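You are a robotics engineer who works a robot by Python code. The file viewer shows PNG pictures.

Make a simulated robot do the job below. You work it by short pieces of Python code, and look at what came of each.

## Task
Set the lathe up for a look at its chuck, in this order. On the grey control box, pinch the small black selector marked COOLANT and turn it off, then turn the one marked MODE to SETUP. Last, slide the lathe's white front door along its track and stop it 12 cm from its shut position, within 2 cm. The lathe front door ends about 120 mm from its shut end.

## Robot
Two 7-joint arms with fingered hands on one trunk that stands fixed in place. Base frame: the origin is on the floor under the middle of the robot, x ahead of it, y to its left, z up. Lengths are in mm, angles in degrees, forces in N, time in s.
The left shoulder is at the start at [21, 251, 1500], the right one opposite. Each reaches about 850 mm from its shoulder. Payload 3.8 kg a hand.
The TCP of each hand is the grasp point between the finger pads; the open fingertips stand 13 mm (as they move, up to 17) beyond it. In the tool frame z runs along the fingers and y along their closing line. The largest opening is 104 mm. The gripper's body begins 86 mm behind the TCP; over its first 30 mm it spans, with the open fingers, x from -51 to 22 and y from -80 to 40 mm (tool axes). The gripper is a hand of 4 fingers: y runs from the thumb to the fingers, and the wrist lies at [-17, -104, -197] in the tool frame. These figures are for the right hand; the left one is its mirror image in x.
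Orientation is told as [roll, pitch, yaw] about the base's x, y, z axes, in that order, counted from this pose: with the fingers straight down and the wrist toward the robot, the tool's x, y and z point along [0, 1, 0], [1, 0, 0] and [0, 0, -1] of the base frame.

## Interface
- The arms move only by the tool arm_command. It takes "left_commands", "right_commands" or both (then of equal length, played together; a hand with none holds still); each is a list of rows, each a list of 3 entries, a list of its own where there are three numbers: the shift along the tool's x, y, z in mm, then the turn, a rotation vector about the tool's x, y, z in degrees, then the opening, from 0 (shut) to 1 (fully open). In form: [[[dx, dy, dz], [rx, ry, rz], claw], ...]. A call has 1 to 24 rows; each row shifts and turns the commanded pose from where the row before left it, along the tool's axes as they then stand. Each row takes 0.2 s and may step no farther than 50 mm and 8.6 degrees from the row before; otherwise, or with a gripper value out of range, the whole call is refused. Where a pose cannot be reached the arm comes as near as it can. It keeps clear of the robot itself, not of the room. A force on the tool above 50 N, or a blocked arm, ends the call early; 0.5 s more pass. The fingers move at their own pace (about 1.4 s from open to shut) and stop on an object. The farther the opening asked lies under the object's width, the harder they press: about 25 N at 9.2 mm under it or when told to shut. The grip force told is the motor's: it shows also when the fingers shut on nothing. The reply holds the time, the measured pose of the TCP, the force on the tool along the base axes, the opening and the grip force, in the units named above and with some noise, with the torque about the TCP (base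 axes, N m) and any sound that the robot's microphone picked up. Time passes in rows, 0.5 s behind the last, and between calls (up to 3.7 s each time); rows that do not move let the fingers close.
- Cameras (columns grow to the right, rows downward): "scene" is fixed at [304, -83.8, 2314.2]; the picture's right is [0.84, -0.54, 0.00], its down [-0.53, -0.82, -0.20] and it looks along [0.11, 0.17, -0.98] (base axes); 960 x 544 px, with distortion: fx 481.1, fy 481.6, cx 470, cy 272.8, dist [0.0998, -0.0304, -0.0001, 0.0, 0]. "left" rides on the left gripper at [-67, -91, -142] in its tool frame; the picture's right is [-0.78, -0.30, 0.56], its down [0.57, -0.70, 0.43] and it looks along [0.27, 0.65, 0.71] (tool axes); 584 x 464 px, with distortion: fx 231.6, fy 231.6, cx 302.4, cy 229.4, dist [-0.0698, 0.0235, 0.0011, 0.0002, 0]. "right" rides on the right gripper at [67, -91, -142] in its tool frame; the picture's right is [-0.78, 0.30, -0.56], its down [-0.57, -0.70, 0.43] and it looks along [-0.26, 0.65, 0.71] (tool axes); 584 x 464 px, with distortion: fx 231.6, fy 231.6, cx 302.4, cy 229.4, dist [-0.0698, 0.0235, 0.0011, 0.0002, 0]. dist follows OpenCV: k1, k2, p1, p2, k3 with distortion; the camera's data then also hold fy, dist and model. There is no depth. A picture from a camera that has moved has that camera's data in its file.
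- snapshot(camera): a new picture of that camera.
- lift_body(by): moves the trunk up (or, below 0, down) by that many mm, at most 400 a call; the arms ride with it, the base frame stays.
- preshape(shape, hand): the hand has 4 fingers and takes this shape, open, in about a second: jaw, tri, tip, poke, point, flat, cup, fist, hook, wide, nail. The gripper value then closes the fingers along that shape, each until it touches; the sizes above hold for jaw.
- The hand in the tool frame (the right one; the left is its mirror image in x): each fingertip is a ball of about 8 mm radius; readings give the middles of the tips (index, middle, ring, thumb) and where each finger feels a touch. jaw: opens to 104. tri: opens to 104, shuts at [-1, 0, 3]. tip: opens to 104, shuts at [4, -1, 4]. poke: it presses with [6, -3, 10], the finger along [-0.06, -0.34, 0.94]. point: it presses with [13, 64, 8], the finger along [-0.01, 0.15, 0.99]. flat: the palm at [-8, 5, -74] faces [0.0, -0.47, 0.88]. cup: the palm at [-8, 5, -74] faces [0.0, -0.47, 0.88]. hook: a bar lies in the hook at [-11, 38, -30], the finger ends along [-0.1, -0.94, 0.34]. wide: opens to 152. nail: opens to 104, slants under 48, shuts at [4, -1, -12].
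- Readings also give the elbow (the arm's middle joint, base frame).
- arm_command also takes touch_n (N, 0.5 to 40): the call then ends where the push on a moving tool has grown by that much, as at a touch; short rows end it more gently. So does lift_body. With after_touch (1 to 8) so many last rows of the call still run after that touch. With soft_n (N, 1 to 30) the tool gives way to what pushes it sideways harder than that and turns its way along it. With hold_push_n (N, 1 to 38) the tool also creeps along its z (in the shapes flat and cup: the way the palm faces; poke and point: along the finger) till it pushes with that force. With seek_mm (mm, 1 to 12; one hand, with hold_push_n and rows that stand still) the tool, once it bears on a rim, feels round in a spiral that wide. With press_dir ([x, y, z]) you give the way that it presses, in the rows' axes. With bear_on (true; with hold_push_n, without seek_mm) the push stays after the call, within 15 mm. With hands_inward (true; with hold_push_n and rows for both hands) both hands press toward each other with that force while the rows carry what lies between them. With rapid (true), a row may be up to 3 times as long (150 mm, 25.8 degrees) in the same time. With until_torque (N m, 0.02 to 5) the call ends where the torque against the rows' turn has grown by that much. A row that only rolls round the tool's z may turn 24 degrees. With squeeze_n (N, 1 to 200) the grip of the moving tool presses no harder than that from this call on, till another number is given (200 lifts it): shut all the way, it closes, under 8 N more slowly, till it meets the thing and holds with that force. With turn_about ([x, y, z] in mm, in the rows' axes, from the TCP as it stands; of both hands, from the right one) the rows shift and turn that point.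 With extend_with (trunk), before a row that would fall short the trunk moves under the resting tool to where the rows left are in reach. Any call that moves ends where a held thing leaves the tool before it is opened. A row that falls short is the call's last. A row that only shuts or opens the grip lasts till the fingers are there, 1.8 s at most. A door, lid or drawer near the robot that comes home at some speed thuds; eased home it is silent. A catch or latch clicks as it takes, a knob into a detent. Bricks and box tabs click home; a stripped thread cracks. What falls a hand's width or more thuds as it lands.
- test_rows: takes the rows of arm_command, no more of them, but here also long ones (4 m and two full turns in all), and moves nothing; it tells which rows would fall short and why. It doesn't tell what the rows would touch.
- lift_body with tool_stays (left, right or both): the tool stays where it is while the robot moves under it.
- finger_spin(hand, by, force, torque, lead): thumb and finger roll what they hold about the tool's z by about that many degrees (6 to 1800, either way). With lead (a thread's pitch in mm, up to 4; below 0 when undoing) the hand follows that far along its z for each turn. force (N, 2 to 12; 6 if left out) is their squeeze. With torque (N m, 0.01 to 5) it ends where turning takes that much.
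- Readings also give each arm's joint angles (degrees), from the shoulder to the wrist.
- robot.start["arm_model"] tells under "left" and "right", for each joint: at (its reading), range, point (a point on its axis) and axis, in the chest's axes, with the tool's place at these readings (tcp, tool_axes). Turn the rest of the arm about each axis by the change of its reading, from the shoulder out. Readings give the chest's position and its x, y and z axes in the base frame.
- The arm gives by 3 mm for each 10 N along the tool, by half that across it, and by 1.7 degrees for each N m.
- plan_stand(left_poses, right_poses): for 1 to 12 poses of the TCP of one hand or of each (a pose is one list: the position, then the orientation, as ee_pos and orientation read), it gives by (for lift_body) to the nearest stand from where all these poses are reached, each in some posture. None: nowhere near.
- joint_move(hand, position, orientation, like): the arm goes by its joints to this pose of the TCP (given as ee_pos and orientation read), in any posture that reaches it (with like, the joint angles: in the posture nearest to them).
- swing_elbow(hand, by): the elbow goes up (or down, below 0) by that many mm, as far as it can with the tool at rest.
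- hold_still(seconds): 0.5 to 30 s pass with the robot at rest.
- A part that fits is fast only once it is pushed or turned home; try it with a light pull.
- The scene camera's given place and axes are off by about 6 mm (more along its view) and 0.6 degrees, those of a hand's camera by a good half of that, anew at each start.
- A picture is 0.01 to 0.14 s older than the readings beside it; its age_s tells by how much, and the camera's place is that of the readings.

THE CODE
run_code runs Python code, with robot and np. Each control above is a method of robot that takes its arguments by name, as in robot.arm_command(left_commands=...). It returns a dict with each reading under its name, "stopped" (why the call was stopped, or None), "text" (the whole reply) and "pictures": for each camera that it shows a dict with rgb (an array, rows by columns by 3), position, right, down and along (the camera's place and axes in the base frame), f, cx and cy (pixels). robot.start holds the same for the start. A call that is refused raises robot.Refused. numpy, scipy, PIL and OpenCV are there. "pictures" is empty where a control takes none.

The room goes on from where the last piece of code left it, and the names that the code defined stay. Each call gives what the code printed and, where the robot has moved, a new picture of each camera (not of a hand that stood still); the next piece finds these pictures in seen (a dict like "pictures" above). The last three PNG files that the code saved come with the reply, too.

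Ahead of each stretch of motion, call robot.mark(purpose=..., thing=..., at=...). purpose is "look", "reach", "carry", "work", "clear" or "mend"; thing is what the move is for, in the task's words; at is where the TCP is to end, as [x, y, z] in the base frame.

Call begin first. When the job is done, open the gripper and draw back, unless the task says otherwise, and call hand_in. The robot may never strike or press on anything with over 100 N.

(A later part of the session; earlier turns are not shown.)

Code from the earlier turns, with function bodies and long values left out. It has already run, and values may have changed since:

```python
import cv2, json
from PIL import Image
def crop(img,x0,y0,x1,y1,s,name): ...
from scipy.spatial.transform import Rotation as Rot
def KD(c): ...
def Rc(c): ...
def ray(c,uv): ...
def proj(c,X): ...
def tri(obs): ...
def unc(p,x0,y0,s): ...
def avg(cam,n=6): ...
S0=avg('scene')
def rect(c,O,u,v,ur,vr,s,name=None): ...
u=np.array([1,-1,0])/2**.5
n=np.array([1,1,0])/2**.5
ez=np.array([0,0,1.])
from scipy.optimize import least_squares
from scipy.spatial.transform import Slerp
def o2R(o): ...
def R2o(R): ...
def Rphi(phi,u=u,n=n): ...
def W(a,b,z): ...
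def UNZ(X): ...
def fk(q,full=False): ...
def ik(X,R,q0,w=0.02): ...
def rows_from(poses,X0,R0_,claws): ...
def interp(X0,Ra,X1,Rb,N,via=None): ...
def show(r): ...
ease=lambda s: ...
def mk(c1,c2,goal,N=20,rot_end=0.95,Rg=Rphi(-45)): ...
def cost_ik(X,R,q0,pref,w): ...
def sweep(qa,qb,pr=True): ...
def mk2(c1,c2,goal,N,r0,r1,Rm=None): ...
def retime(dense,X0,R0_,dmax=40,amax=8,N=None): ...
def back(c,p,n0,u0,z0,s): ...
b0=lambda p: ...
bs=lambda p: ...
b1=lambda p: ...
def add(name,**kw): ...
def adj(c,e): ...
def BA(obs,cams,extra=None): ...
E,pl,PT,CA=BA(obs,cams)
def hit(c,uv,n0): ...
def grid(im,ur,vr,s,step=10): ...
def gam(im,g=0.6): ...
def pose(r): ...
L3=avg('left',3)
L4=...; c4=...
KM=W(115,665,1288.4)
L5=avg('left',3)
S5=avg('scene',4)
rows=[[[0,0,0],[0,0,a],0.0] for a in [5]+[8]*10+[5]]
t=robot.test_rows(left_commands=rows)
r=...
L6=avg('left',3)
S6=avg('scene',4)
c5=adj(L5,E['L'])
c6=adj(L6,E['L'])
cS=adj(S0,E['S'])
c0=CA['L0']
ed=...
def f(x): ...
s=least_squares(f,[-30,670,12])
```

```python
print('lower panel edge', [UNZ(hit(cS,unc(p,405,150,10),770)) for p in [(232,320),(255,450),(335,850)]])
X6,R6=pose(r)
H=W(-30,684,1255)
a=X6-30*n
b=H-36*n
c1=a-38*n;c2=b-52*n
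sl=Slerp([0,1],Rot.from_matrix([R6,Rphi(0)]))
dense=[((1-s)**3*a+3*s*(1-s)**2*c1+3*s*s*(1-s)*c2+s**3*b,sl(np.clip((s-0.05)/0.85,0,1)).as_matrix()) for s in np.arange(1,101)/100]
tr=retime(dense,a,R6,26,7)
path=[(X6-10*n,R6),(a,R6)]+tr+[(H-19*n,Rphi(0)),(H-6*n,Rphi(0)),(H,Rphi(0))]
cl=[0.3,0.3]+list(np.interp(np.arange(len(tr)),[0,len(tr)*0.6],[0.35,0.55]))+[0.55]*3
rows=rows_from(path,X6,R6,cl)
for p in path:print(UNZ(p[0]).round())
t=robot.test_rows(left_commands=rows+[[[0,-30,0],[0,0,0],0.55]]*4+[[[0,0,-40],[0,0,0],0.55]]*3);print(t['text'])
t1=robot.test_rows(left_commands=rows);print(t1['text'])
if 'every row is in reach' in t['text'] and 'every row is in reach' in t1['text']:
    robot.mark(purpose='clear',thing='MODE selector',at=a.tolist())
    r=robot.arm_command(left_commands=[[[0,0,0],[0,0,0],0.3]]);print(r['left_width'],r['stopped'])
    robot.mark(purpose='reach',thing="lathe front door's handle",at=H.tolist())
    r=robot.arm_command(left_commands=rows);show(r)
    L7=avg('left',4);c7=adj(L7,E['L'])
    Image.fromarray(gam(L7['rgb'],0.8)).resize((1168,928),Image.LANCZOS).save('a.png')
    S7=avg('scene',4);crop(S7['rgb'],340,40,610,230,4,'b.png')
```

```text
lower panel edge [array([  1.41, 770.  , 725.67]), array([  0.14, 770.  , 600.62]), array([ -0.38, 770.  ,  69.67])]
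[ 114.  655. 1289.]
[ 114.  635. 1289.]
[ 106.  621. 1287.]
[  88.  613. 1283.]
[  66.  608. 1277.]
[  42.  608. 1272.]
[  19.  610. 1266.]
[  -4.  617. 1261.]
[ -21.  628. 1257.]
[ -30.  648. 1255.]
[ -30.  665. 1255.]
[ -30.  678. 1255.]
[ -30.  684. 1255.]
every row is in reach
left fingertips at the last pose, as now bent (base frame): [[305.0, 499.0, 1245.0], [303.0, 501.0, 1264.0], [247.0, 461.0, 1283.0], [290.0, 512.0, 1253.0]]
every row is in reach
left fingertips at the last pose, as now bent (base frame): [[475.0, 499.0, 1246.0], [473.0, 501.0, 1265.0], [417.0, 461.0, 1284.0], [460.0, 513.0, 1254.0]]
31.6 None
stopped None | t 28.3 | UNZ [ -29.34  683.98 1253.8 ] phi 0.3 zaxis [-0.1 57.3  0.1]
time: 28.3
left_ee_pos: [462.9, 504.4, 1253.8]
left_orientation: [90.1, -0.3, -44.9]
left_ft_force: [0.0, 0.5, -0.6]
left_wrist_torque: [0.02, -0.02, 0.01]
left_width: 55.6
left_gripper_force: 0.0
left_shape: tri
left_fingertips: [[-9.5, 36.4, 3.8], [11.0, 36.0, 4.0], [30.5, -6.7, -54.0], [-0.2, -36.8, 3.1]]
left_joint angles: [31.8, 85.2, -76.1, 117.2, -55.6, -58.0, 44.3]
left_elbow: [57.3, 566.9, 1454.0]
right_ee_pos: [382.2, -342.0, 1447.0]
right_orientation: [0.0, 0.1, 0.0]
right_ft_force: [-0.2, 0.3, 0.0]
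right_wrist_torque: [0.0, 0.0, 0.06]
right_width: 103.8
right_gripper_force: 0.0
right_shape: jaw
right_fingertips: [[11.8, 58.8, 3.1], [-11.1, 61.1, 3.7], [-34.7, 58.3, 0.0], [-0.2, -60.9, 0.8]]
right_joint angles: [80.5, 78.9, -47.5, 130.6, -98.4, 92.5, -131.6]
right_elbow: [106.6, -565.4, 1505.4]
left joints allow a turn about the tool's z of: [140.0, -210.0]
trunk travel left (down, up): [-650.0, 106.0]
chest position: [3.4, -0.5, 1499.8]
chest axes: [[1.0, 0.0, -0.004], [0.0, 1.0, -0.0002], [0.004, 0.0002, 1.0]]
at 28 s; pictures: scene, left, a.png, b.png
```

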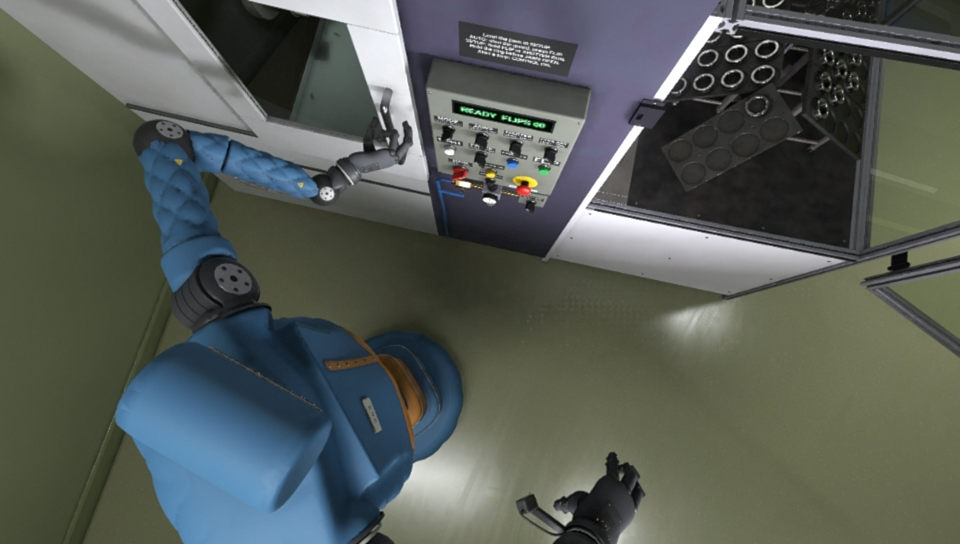

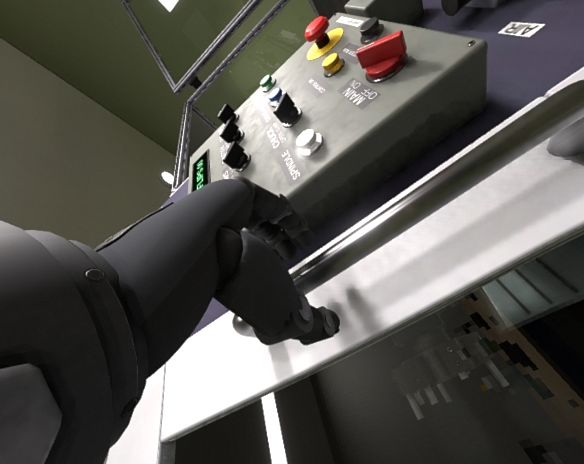

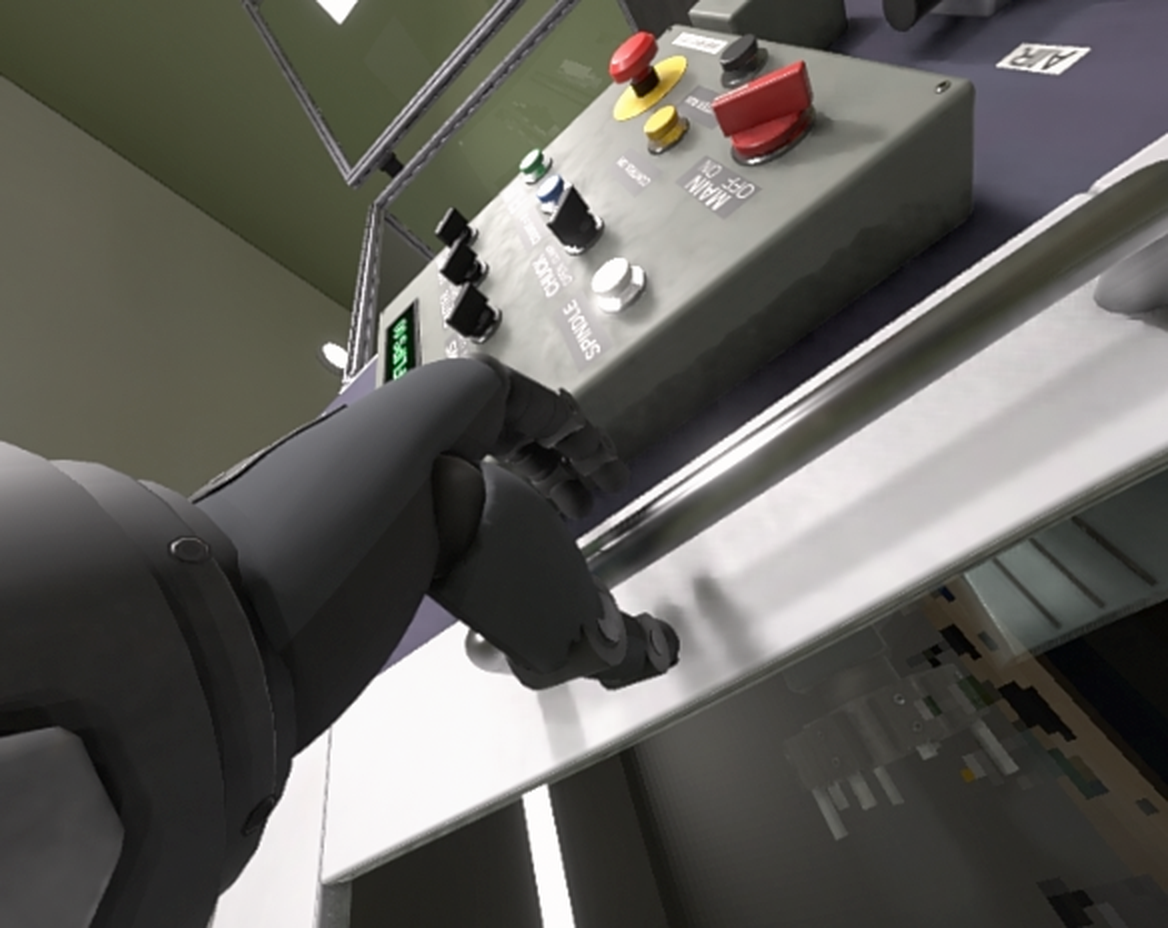

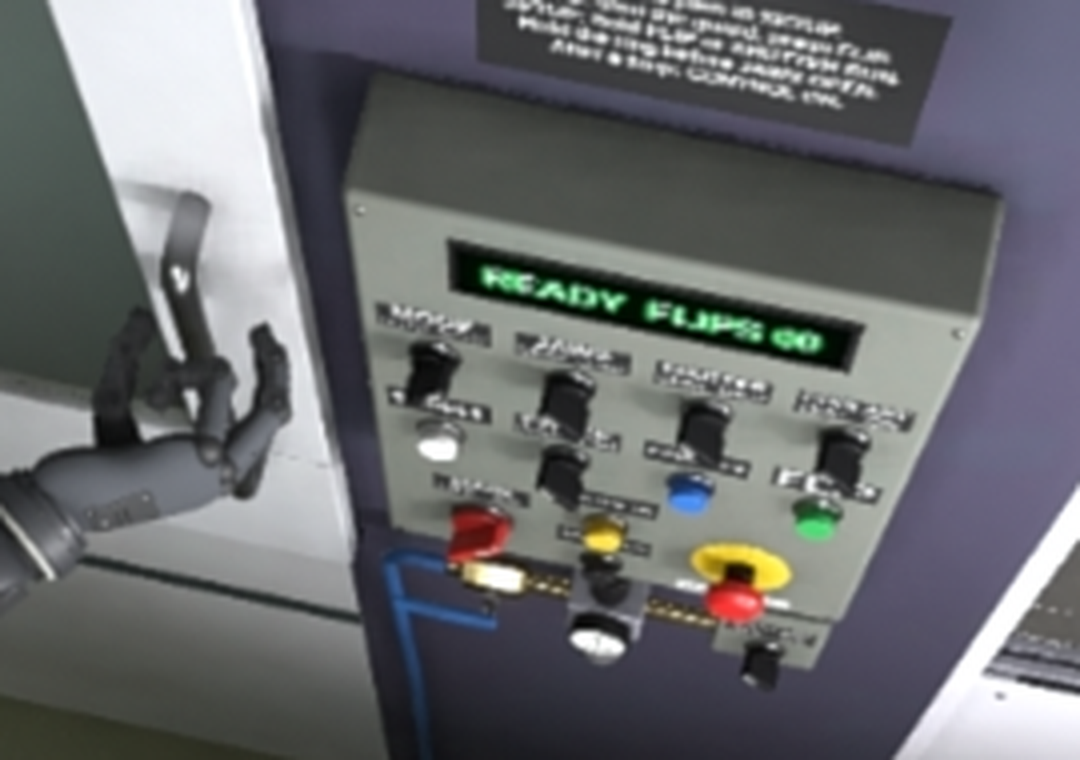

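```python
robot.mark(purpose='reach',thing="lathe front door's handle",at=H.tolist())
r=robot.arm_command(left_commands=[[[0,0,0],[0,0,0],0.0]],squeeze_n=25);show(r)
X8,R8=pose(r)
rg=r
if r['stopped'] is None and r['left_width']>10 and np.linalg.norm(r['left_ft_force'])<15:
    robot.mark(purpose='work',thing='lathe front door',at=(X8-120*u).tolist())
    dv=R8.T@(-u)
    rows=[[(dv*s_).tolist(),[0,0,0],0.0] for s_ in [3,4]+[5.5]*20+[3]]
    print(sum(np.linalg.norm(x[0]) for x in rows))
    r=robot.arm_command(left_commands=rows,touch_n=35);show(r)
L9=avg('left',3);c9=adj(L9,E['L'])
S9=avg('scene',4)
Image.fromarray(np.vstack([grid(rect(adj(S_,E['S']),729*n,u,ez,(-300,100),(1380,1600),2.5),(-300,100),(1380,1600),2.5,20) for S_ in (S0,S9)])).save('b.png')
```

```text
stopped None | t 30.8 | UNZ [ -28.28  686.46 1252.4 ] phi 0.2 zaxis [-0.2 57.3  0.1]
time: 30.8
left_ee_pos: [465.4, 505.4, 1252.4]
left_orientation: [90.1, -0.2, -44.8]
left_ft_force: [2.5, 2.9, -0.2]
left_mean force: [0.97, 0.72, -0.01]
left_wrist_torque: [0.06, 0.08, -0.02]
left_width: 9.1
left_gripper_force: 25.2
left_shape: tri
left_fingertips: [[-8.4, 10.6, 2.5], [11.0, 11.3, 3.9], [29.6, -6.6, -59.8], [-0.3, -16.2, 2.1]]
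left_touch: [[-8.4, 5.5, 1.3], [10.9, 5.6, 0.6], -, [0.2, -11.1, -0.9]]
left_joint angles: [31.9, 85.2, -76.0, 117.0, -55.6, -57.9, 44.3]
left_elbow: [57.3, 566.9, 1454.0]
right_ee_pos: [383.6, -341.9, 1448.8]
right_orientation: [0.0, 0.1, 0.0]
right_ft_force: [-0.8, 0.1, 0.5]
right_mean force: [-0.01, 0.04, -0.03]
right_wrist_torque: [-0.01, 0.01, -0.01]
right_width: 103.8
right_gripper_force: 0.1
right_shape: jaw
right_fingertips: [[11.8, 58.8, 3.1], [-11.1, 61.1, 3.7], [-34.7, 58.3, 0.0], [-0.2, -60.9, 0.8]]
right_joint angles: [80.6, 78.9, -47.5, 130.7, -98.4, 92.5, -131.6]
right_elbow: [102.6, -561.8, 1506.0]
left joints allow a turn about the tool's z of: [140.0, -210.0]
trunk travel left (down, up): [-650.0, 106.0]
chest position: [4.2, 1.2, 1500.3]
chest axes: [[1.0, 0.0, -0.0045], [0.0, 1.0, -0.0007], [0.0045, 0.0007, 1.0]]
at 31 s; pictures: scene, left, b.png
```

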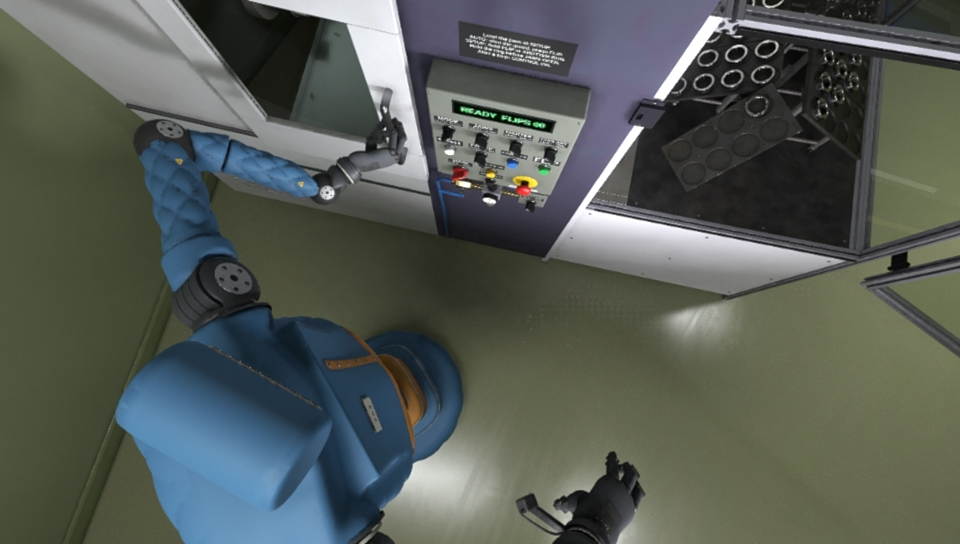

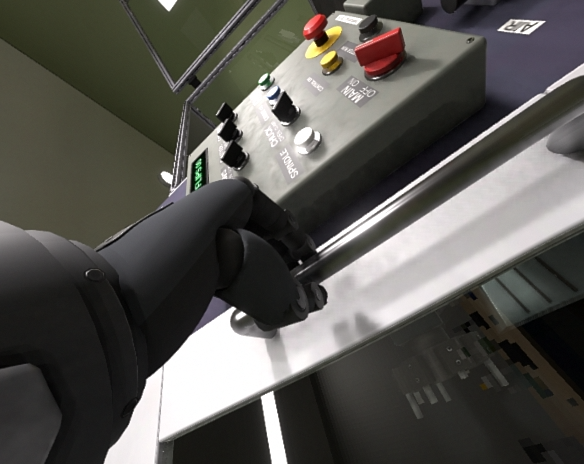

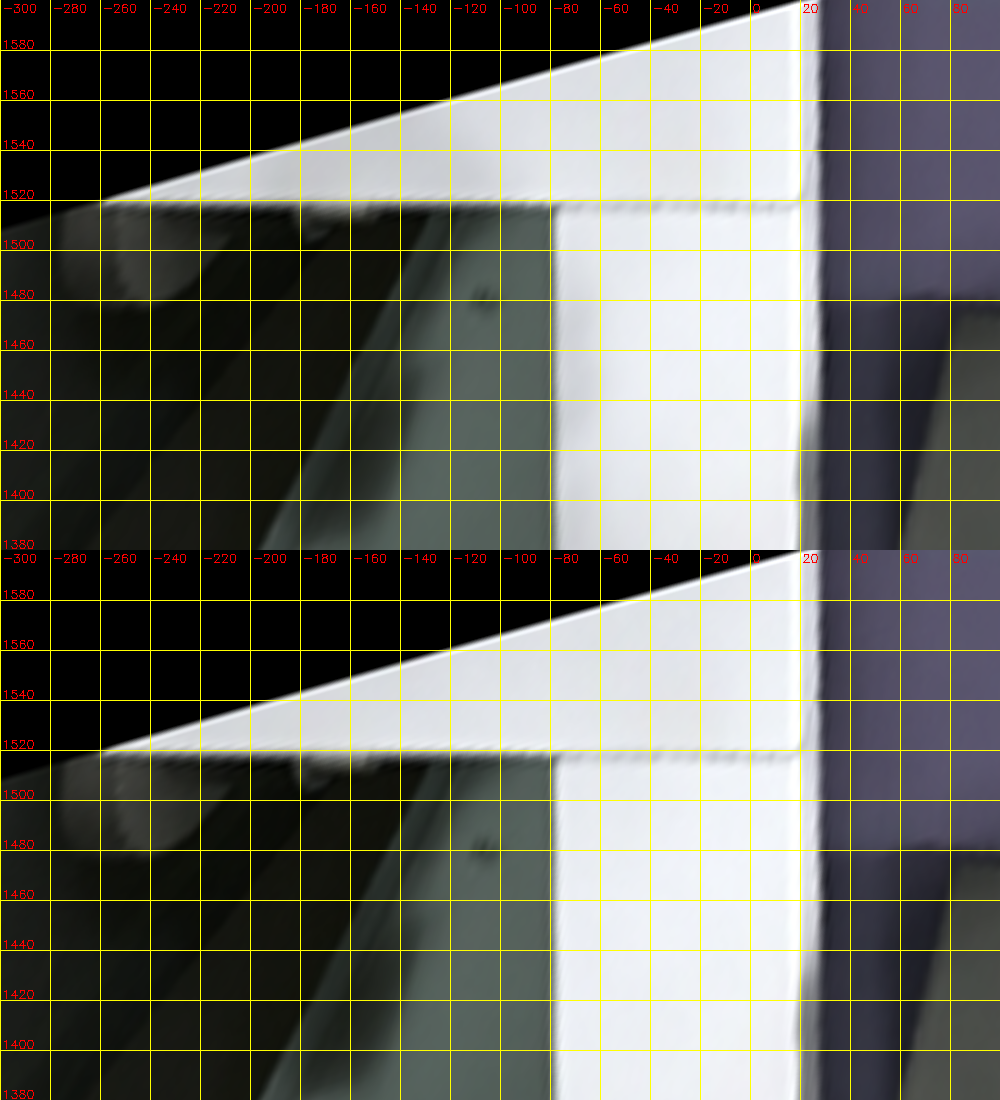

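```python
robot.mark(purpose='work',thing='lathe front door',at=(X8-120*u).tolist())
dv=R8.T@(-u)
rows=[[(dv*s_).tolist(),[0,0,0],0.0] for s_ in [3,4]+[5.5]*20+[3]]
print(sum(np.linalg.norm(x[0]) for x in rows))
r=robot.arm_command(left_commands=rows,touch_n=35);show(r)
L9=avg('left',3);c9=adj(L9,E['L'])
S9=avg('scene',4)
Image.fromarray(np.vstack([grid(rect(adj(S_,E['S']),729*n,u,ez,(-300,100),(1380,1600),2.5),(-300,100),(1380,1600),2.5,20) for S_ in (S0,S9)])).save('b.png')
```

```text
120.0
stopped None | t 36.3 | UNZ [-145.52  691.27 1254.4 ] phi 0.5 zaxis [-0.2 57.3  0.2]
time: 36.3
left_ee_pos: [385.9, 591.7, 1254.4]
left_orientation: [90.2, -0.5, -44.8]
left_ft_force: [13.5, 5.6, -0.4]
left_wrist_torque: [-0.02, 0.02, 0.03]
left_width: 8.3
left_gripper_force: 24.9
left_shape: tri
left_fingertips: [[-8.3, 10.0, 2.7], [10.8, 7.7, 3.2], [30.5, -5.2, -64.3], [0.2, -10.1, 1.1]]
left_touch: [[-8.1, 9.1, -4.0], [10.9, 6.9, -0.8], -, [-0.7, -6.2, -4.9]]
left_joint angles: [24.5, 99.3, -82.7, 114.2, -71.2, -63.3, 68.7]
left_elbow: [16.9, 573.7, 1520.5]
right_ee_pos: [383.8, -340.7, 1447.4]
right_orientation: [-0.1, 0.2, 0.0]
right_ft_force: [0.1, 1.0, 0.2]
right_wrist_torque: [-0.04, 0.03, 0.02]
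right_width: 103.8
right_gripper_force: 0.1
right_shape: jaw
right_fingertips: [[11.8, 58.8, 3.1], [-11.1, 61.1, 3.7], [-34.7, 58.3, 0.0], [-0.2, -60.9, 0.8]]
right_joint angles: [80.6, 79.2, -47.4, 131.0, -98.2, 92.5, -131.5]
right_elbow: [104.5, -564.8, 1506.1]
left joints allow a turn about the tool's z of: [180.0, -360.0]
trunk travel left (down, up): [-650.0, 106.0]
chest position: [6.2, 2.7, 1499.7]
chest axes: [[1.0, 0.0, -0.0063], [0.0, 1.0, -0.0014], [0.0063, 0.0014, 1.0]]
at 36 s; pictures: scene, left, b.png
```

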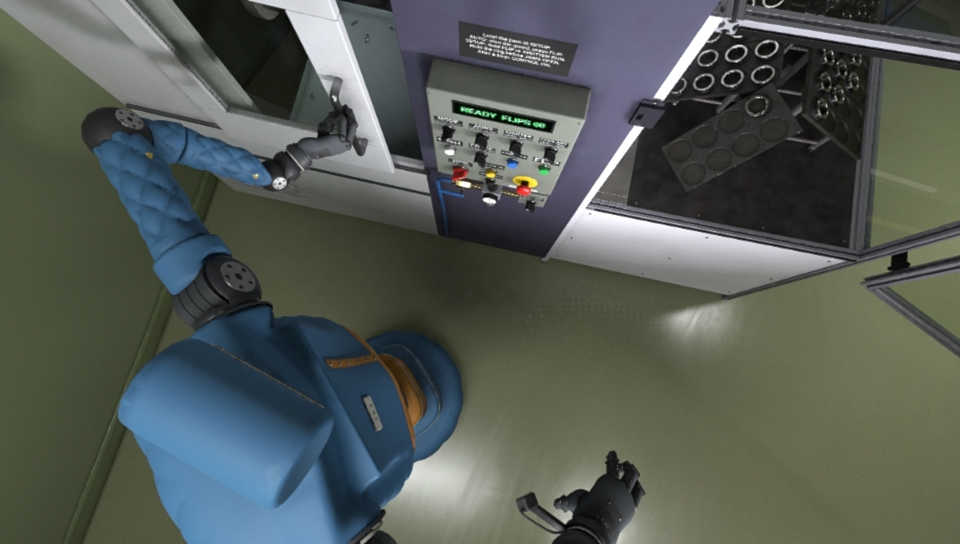

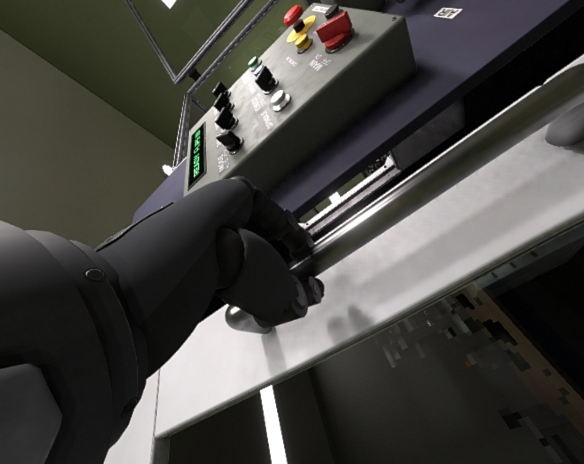

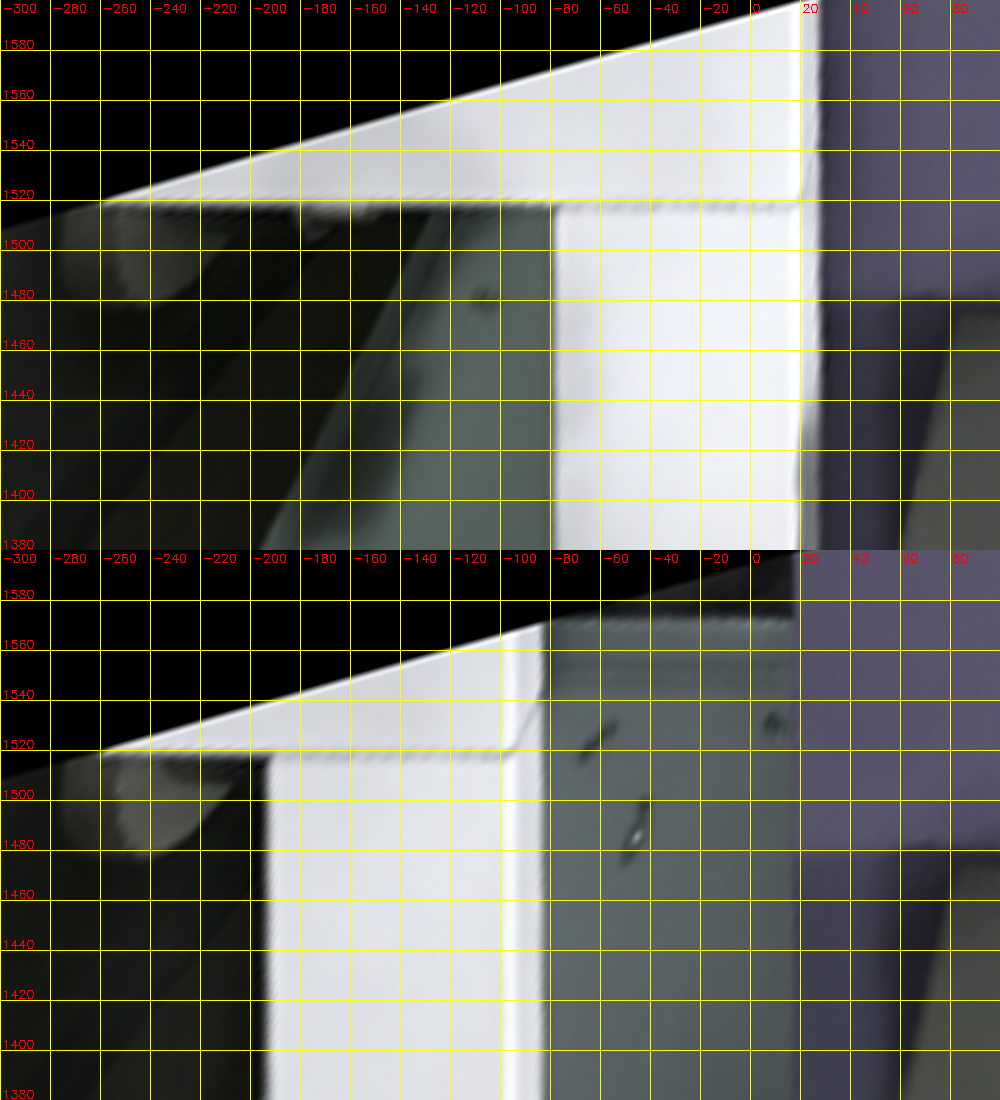

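```python
X9,R9=pose(r)
rows=[[[0,0,0],[0,0,0],0.55]]+[[[0,0,-d_],[0,0,0],c_] for d_,c_ in zip([10,22,30,28,18,7],[0.6,0.7,0.8,0.9,1.0,1.0])]
t=robot.test_rows(left_commands=rows);print(t['text'])
if 'every row is in reach' in t['text']:
    robot.mark(purpose='clear',thing='lathe front door',at=(X9-119*n).tolist())
    r=robot.arm_command(left_commands=rows);show(r)
L10=avg('left',4);c10=adj(L10,E['L'])
S10=avg('scene',5)
def edge(S_):
    im=rect(adj(S_,E['S']),729*n,u,ez,(-260,0),(1420,1500),4).astype(float).mean((0,2))
    i=np.argmax(np.gradient(im));return -260+i/4
print('window edge shut/held/free',edge(S0),edge(S9),edge(S10))
Image.fromarray(np.vstack([rect(adj(S_,E['S']),660.5*n,u,ez,(60,410),(1230,1420),3) for S_ in (S0,S10)])).save('a.png')
Image.fromarray(gam(L10['rgb'],0.8)).resize((1168,928),Image.LANCZOS).save('b.png')
Image.fromarray(gam(rect(c10,660.5*n,u,ez,(20,380),(1150,1380),3),0.7)).save('c.png')
```

```text
every row is in reach
left fingertips at the last pose, as now bent (base frame): [[308.0, 502.0, 1245.0], [307.0, 504.0, 1264.0], [250.0, 465.0, 1283.0], [292.0, 515.0, 1253.0]]
stopped None | t 39.8 | UNZ [-146.37  570.21 1252.9 ] phi 0.5 zaxis [-0.3 57.3 -0.1]
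time: 39.8
left_ee_pos: [299.7, 506.7, 1252.9]
left_orientation: [89.9, -0.5, -44.7]
left_ft_force: [0.0, -0.2, -0.8]
left_wrist_torque: [0.01, -0.04, 0.02]
left_width: 96.7
left_gripper_force: 0.1
left_shape: tri
left_fingertips: [[-12.1, 58.1, 2.5], [11.2, 60.4, 3.9], [30.1, -6.7, -53.4], [0.6, -59.6, 1.1]]
left_joint angles: [17.8, 100.4, -91.9, 132.4, -74.9, -81.3, 56.0]
left_elbow: [11.7, 572.5, 1527.6]
right_ee_pos: [383.7, -342.4, 1447.8]
right_orientation: [0.0, 0.1, 0.0]
right_ft_force: [0.3, 0.0, 0.4]
right_wrist_torque: [0.01, 0.0, 0.0]
right_width: 103.8
right_gripper_force: 0.0
right_shape: jaw
right_fingertips: [[11.8, 58.8, 3.1], [-11.1, 61.1, 3.7], [-34.7, 58.3, 0.0], [-0.2, -60.9, 0.8]]
right_joint angles: [80.5, 78.8, -47.6, 130.5, -98.5, 92.6, -131.6]
right_elbow: [109.8, -563.3, 1507.9]
left joints allow a turn about the tool's z of: [40.0, -210.0]
trunk travel left (down, up): [-650.0, 106.0]
chest position: [2.0, -0.4, 1499.9]
chest axes: [[1.0, 0.0, -0.0036], [0.0, 1.0, -0.0002], [0.0036, 0.0002, 1.0]]
window edge shut/held/free -78.25 -193.0 -193.0
at 41 s; pictures: scene, left, a.png, b.png, c.png
```

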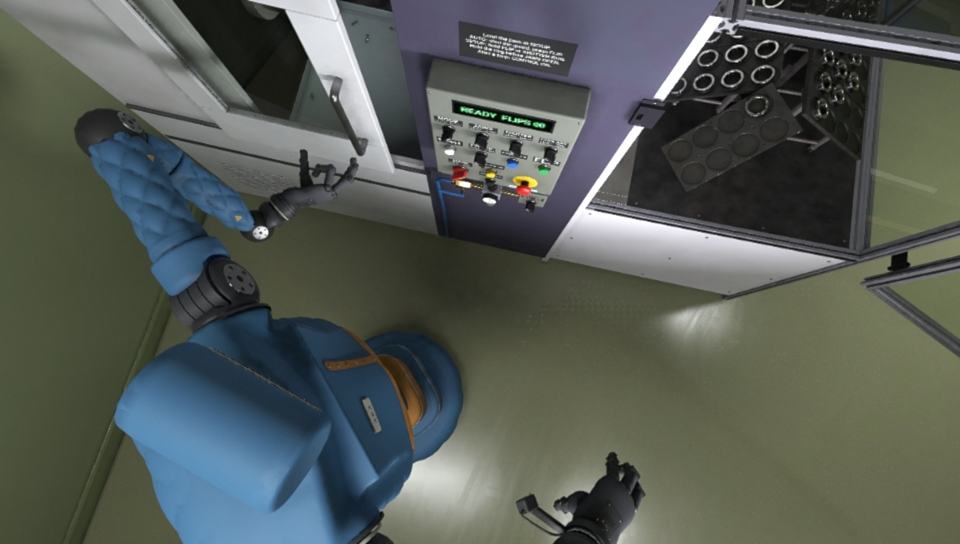

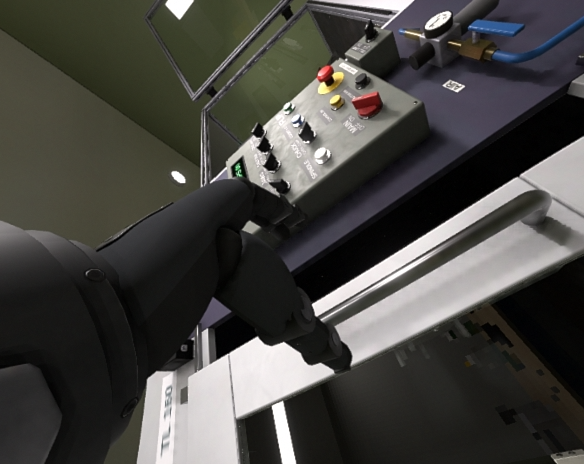

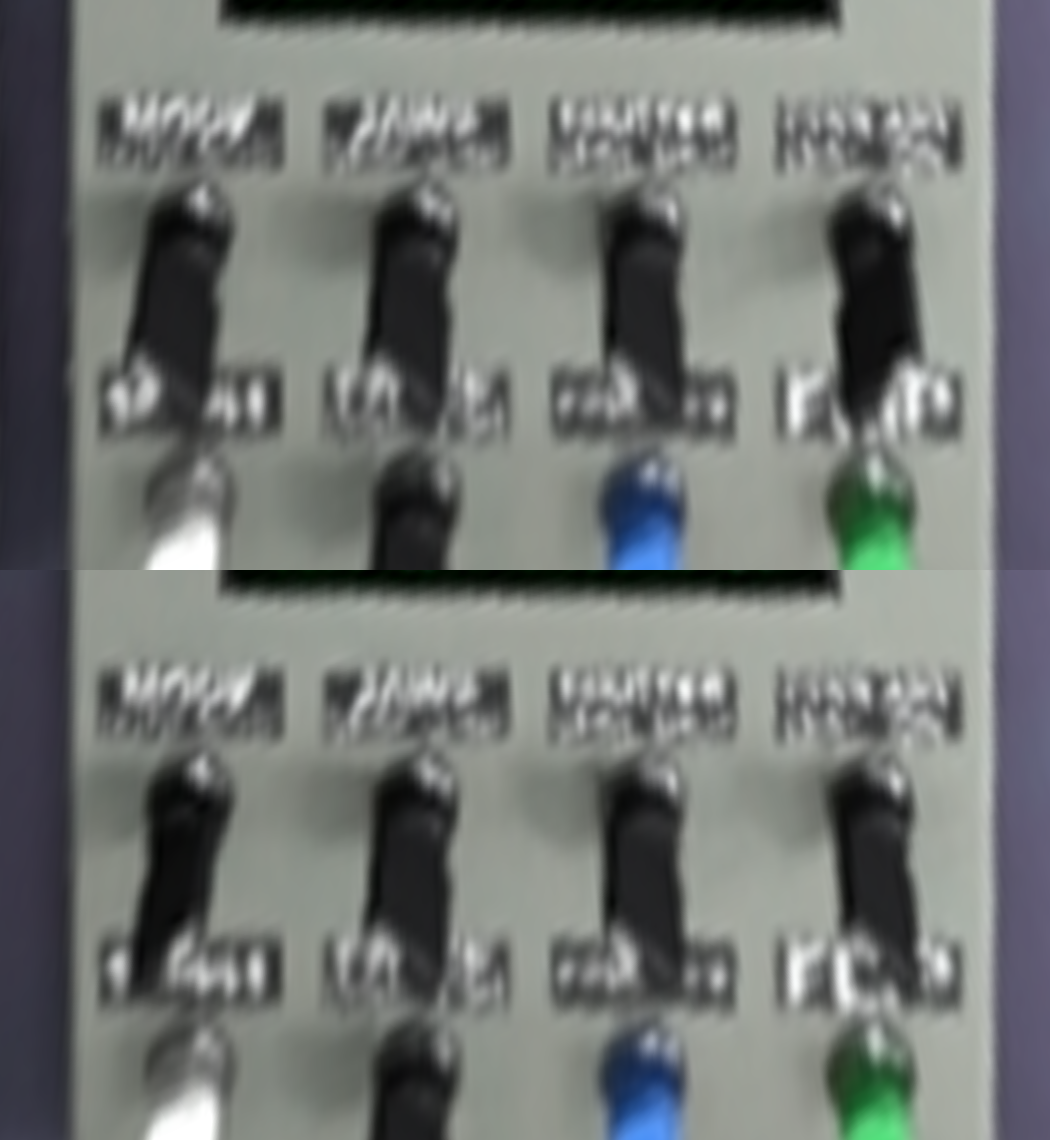

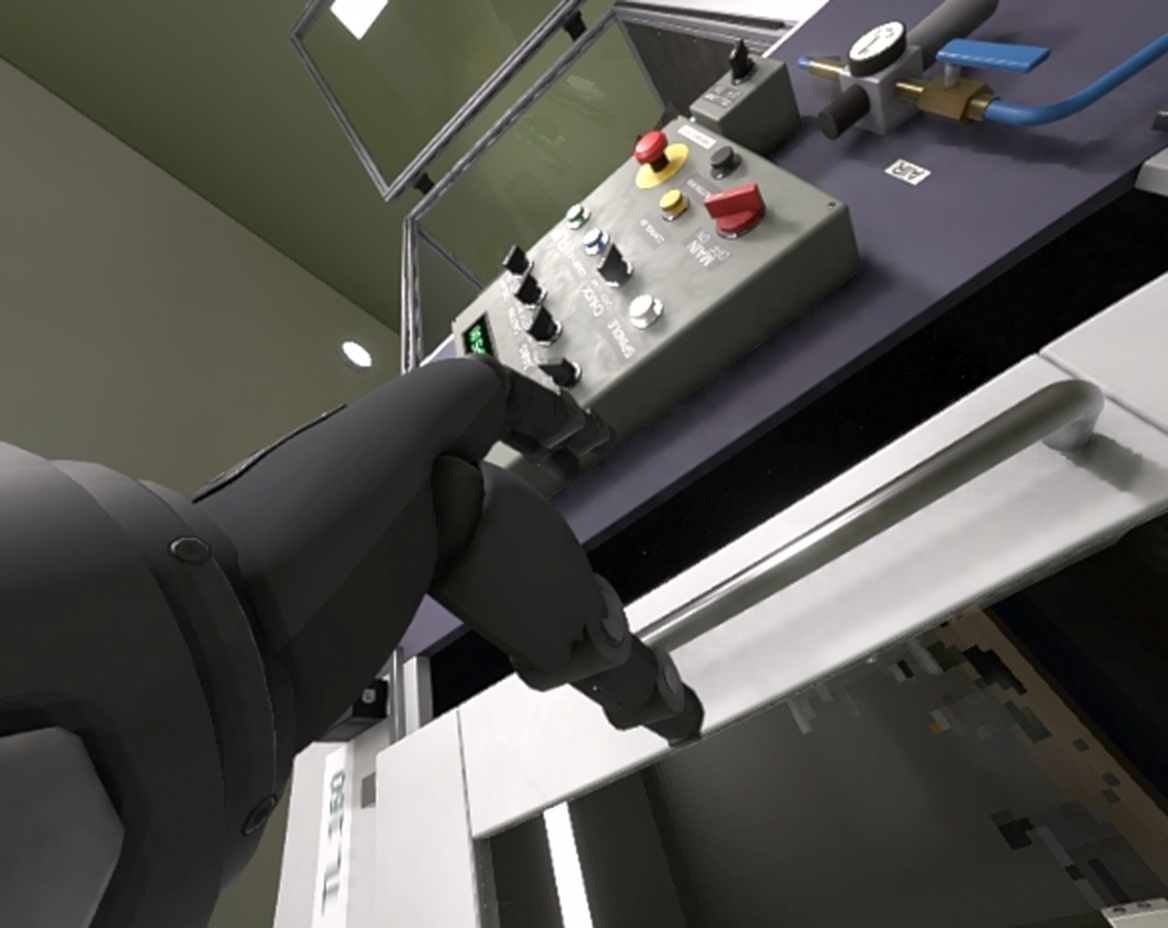

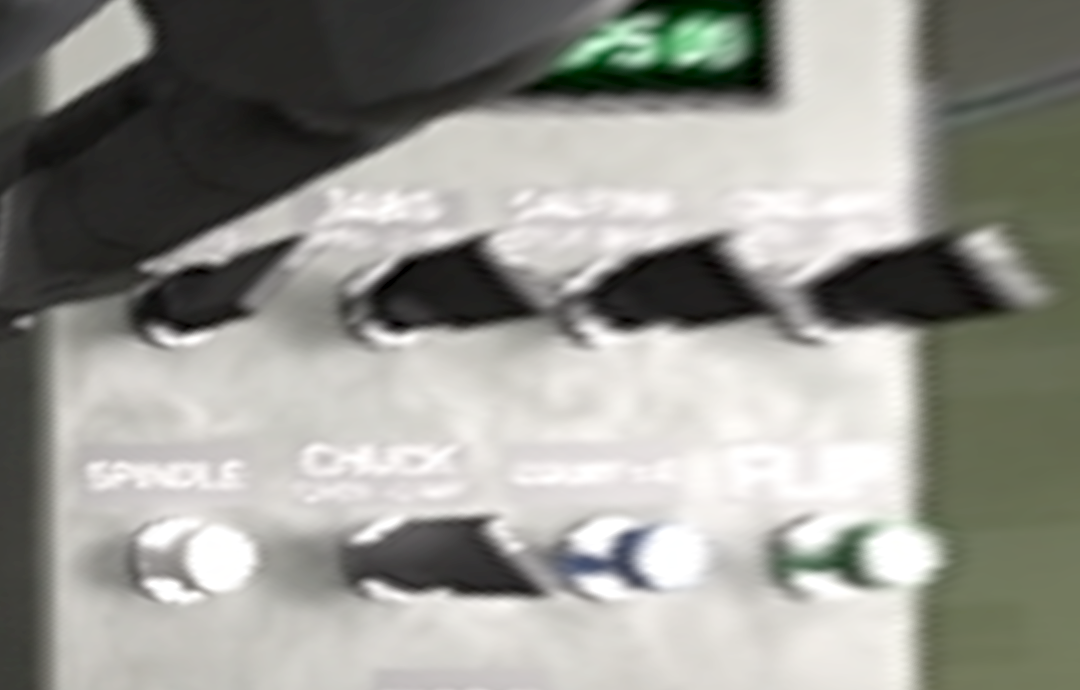

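Request:
hand_in()

```text
Handed in.
```

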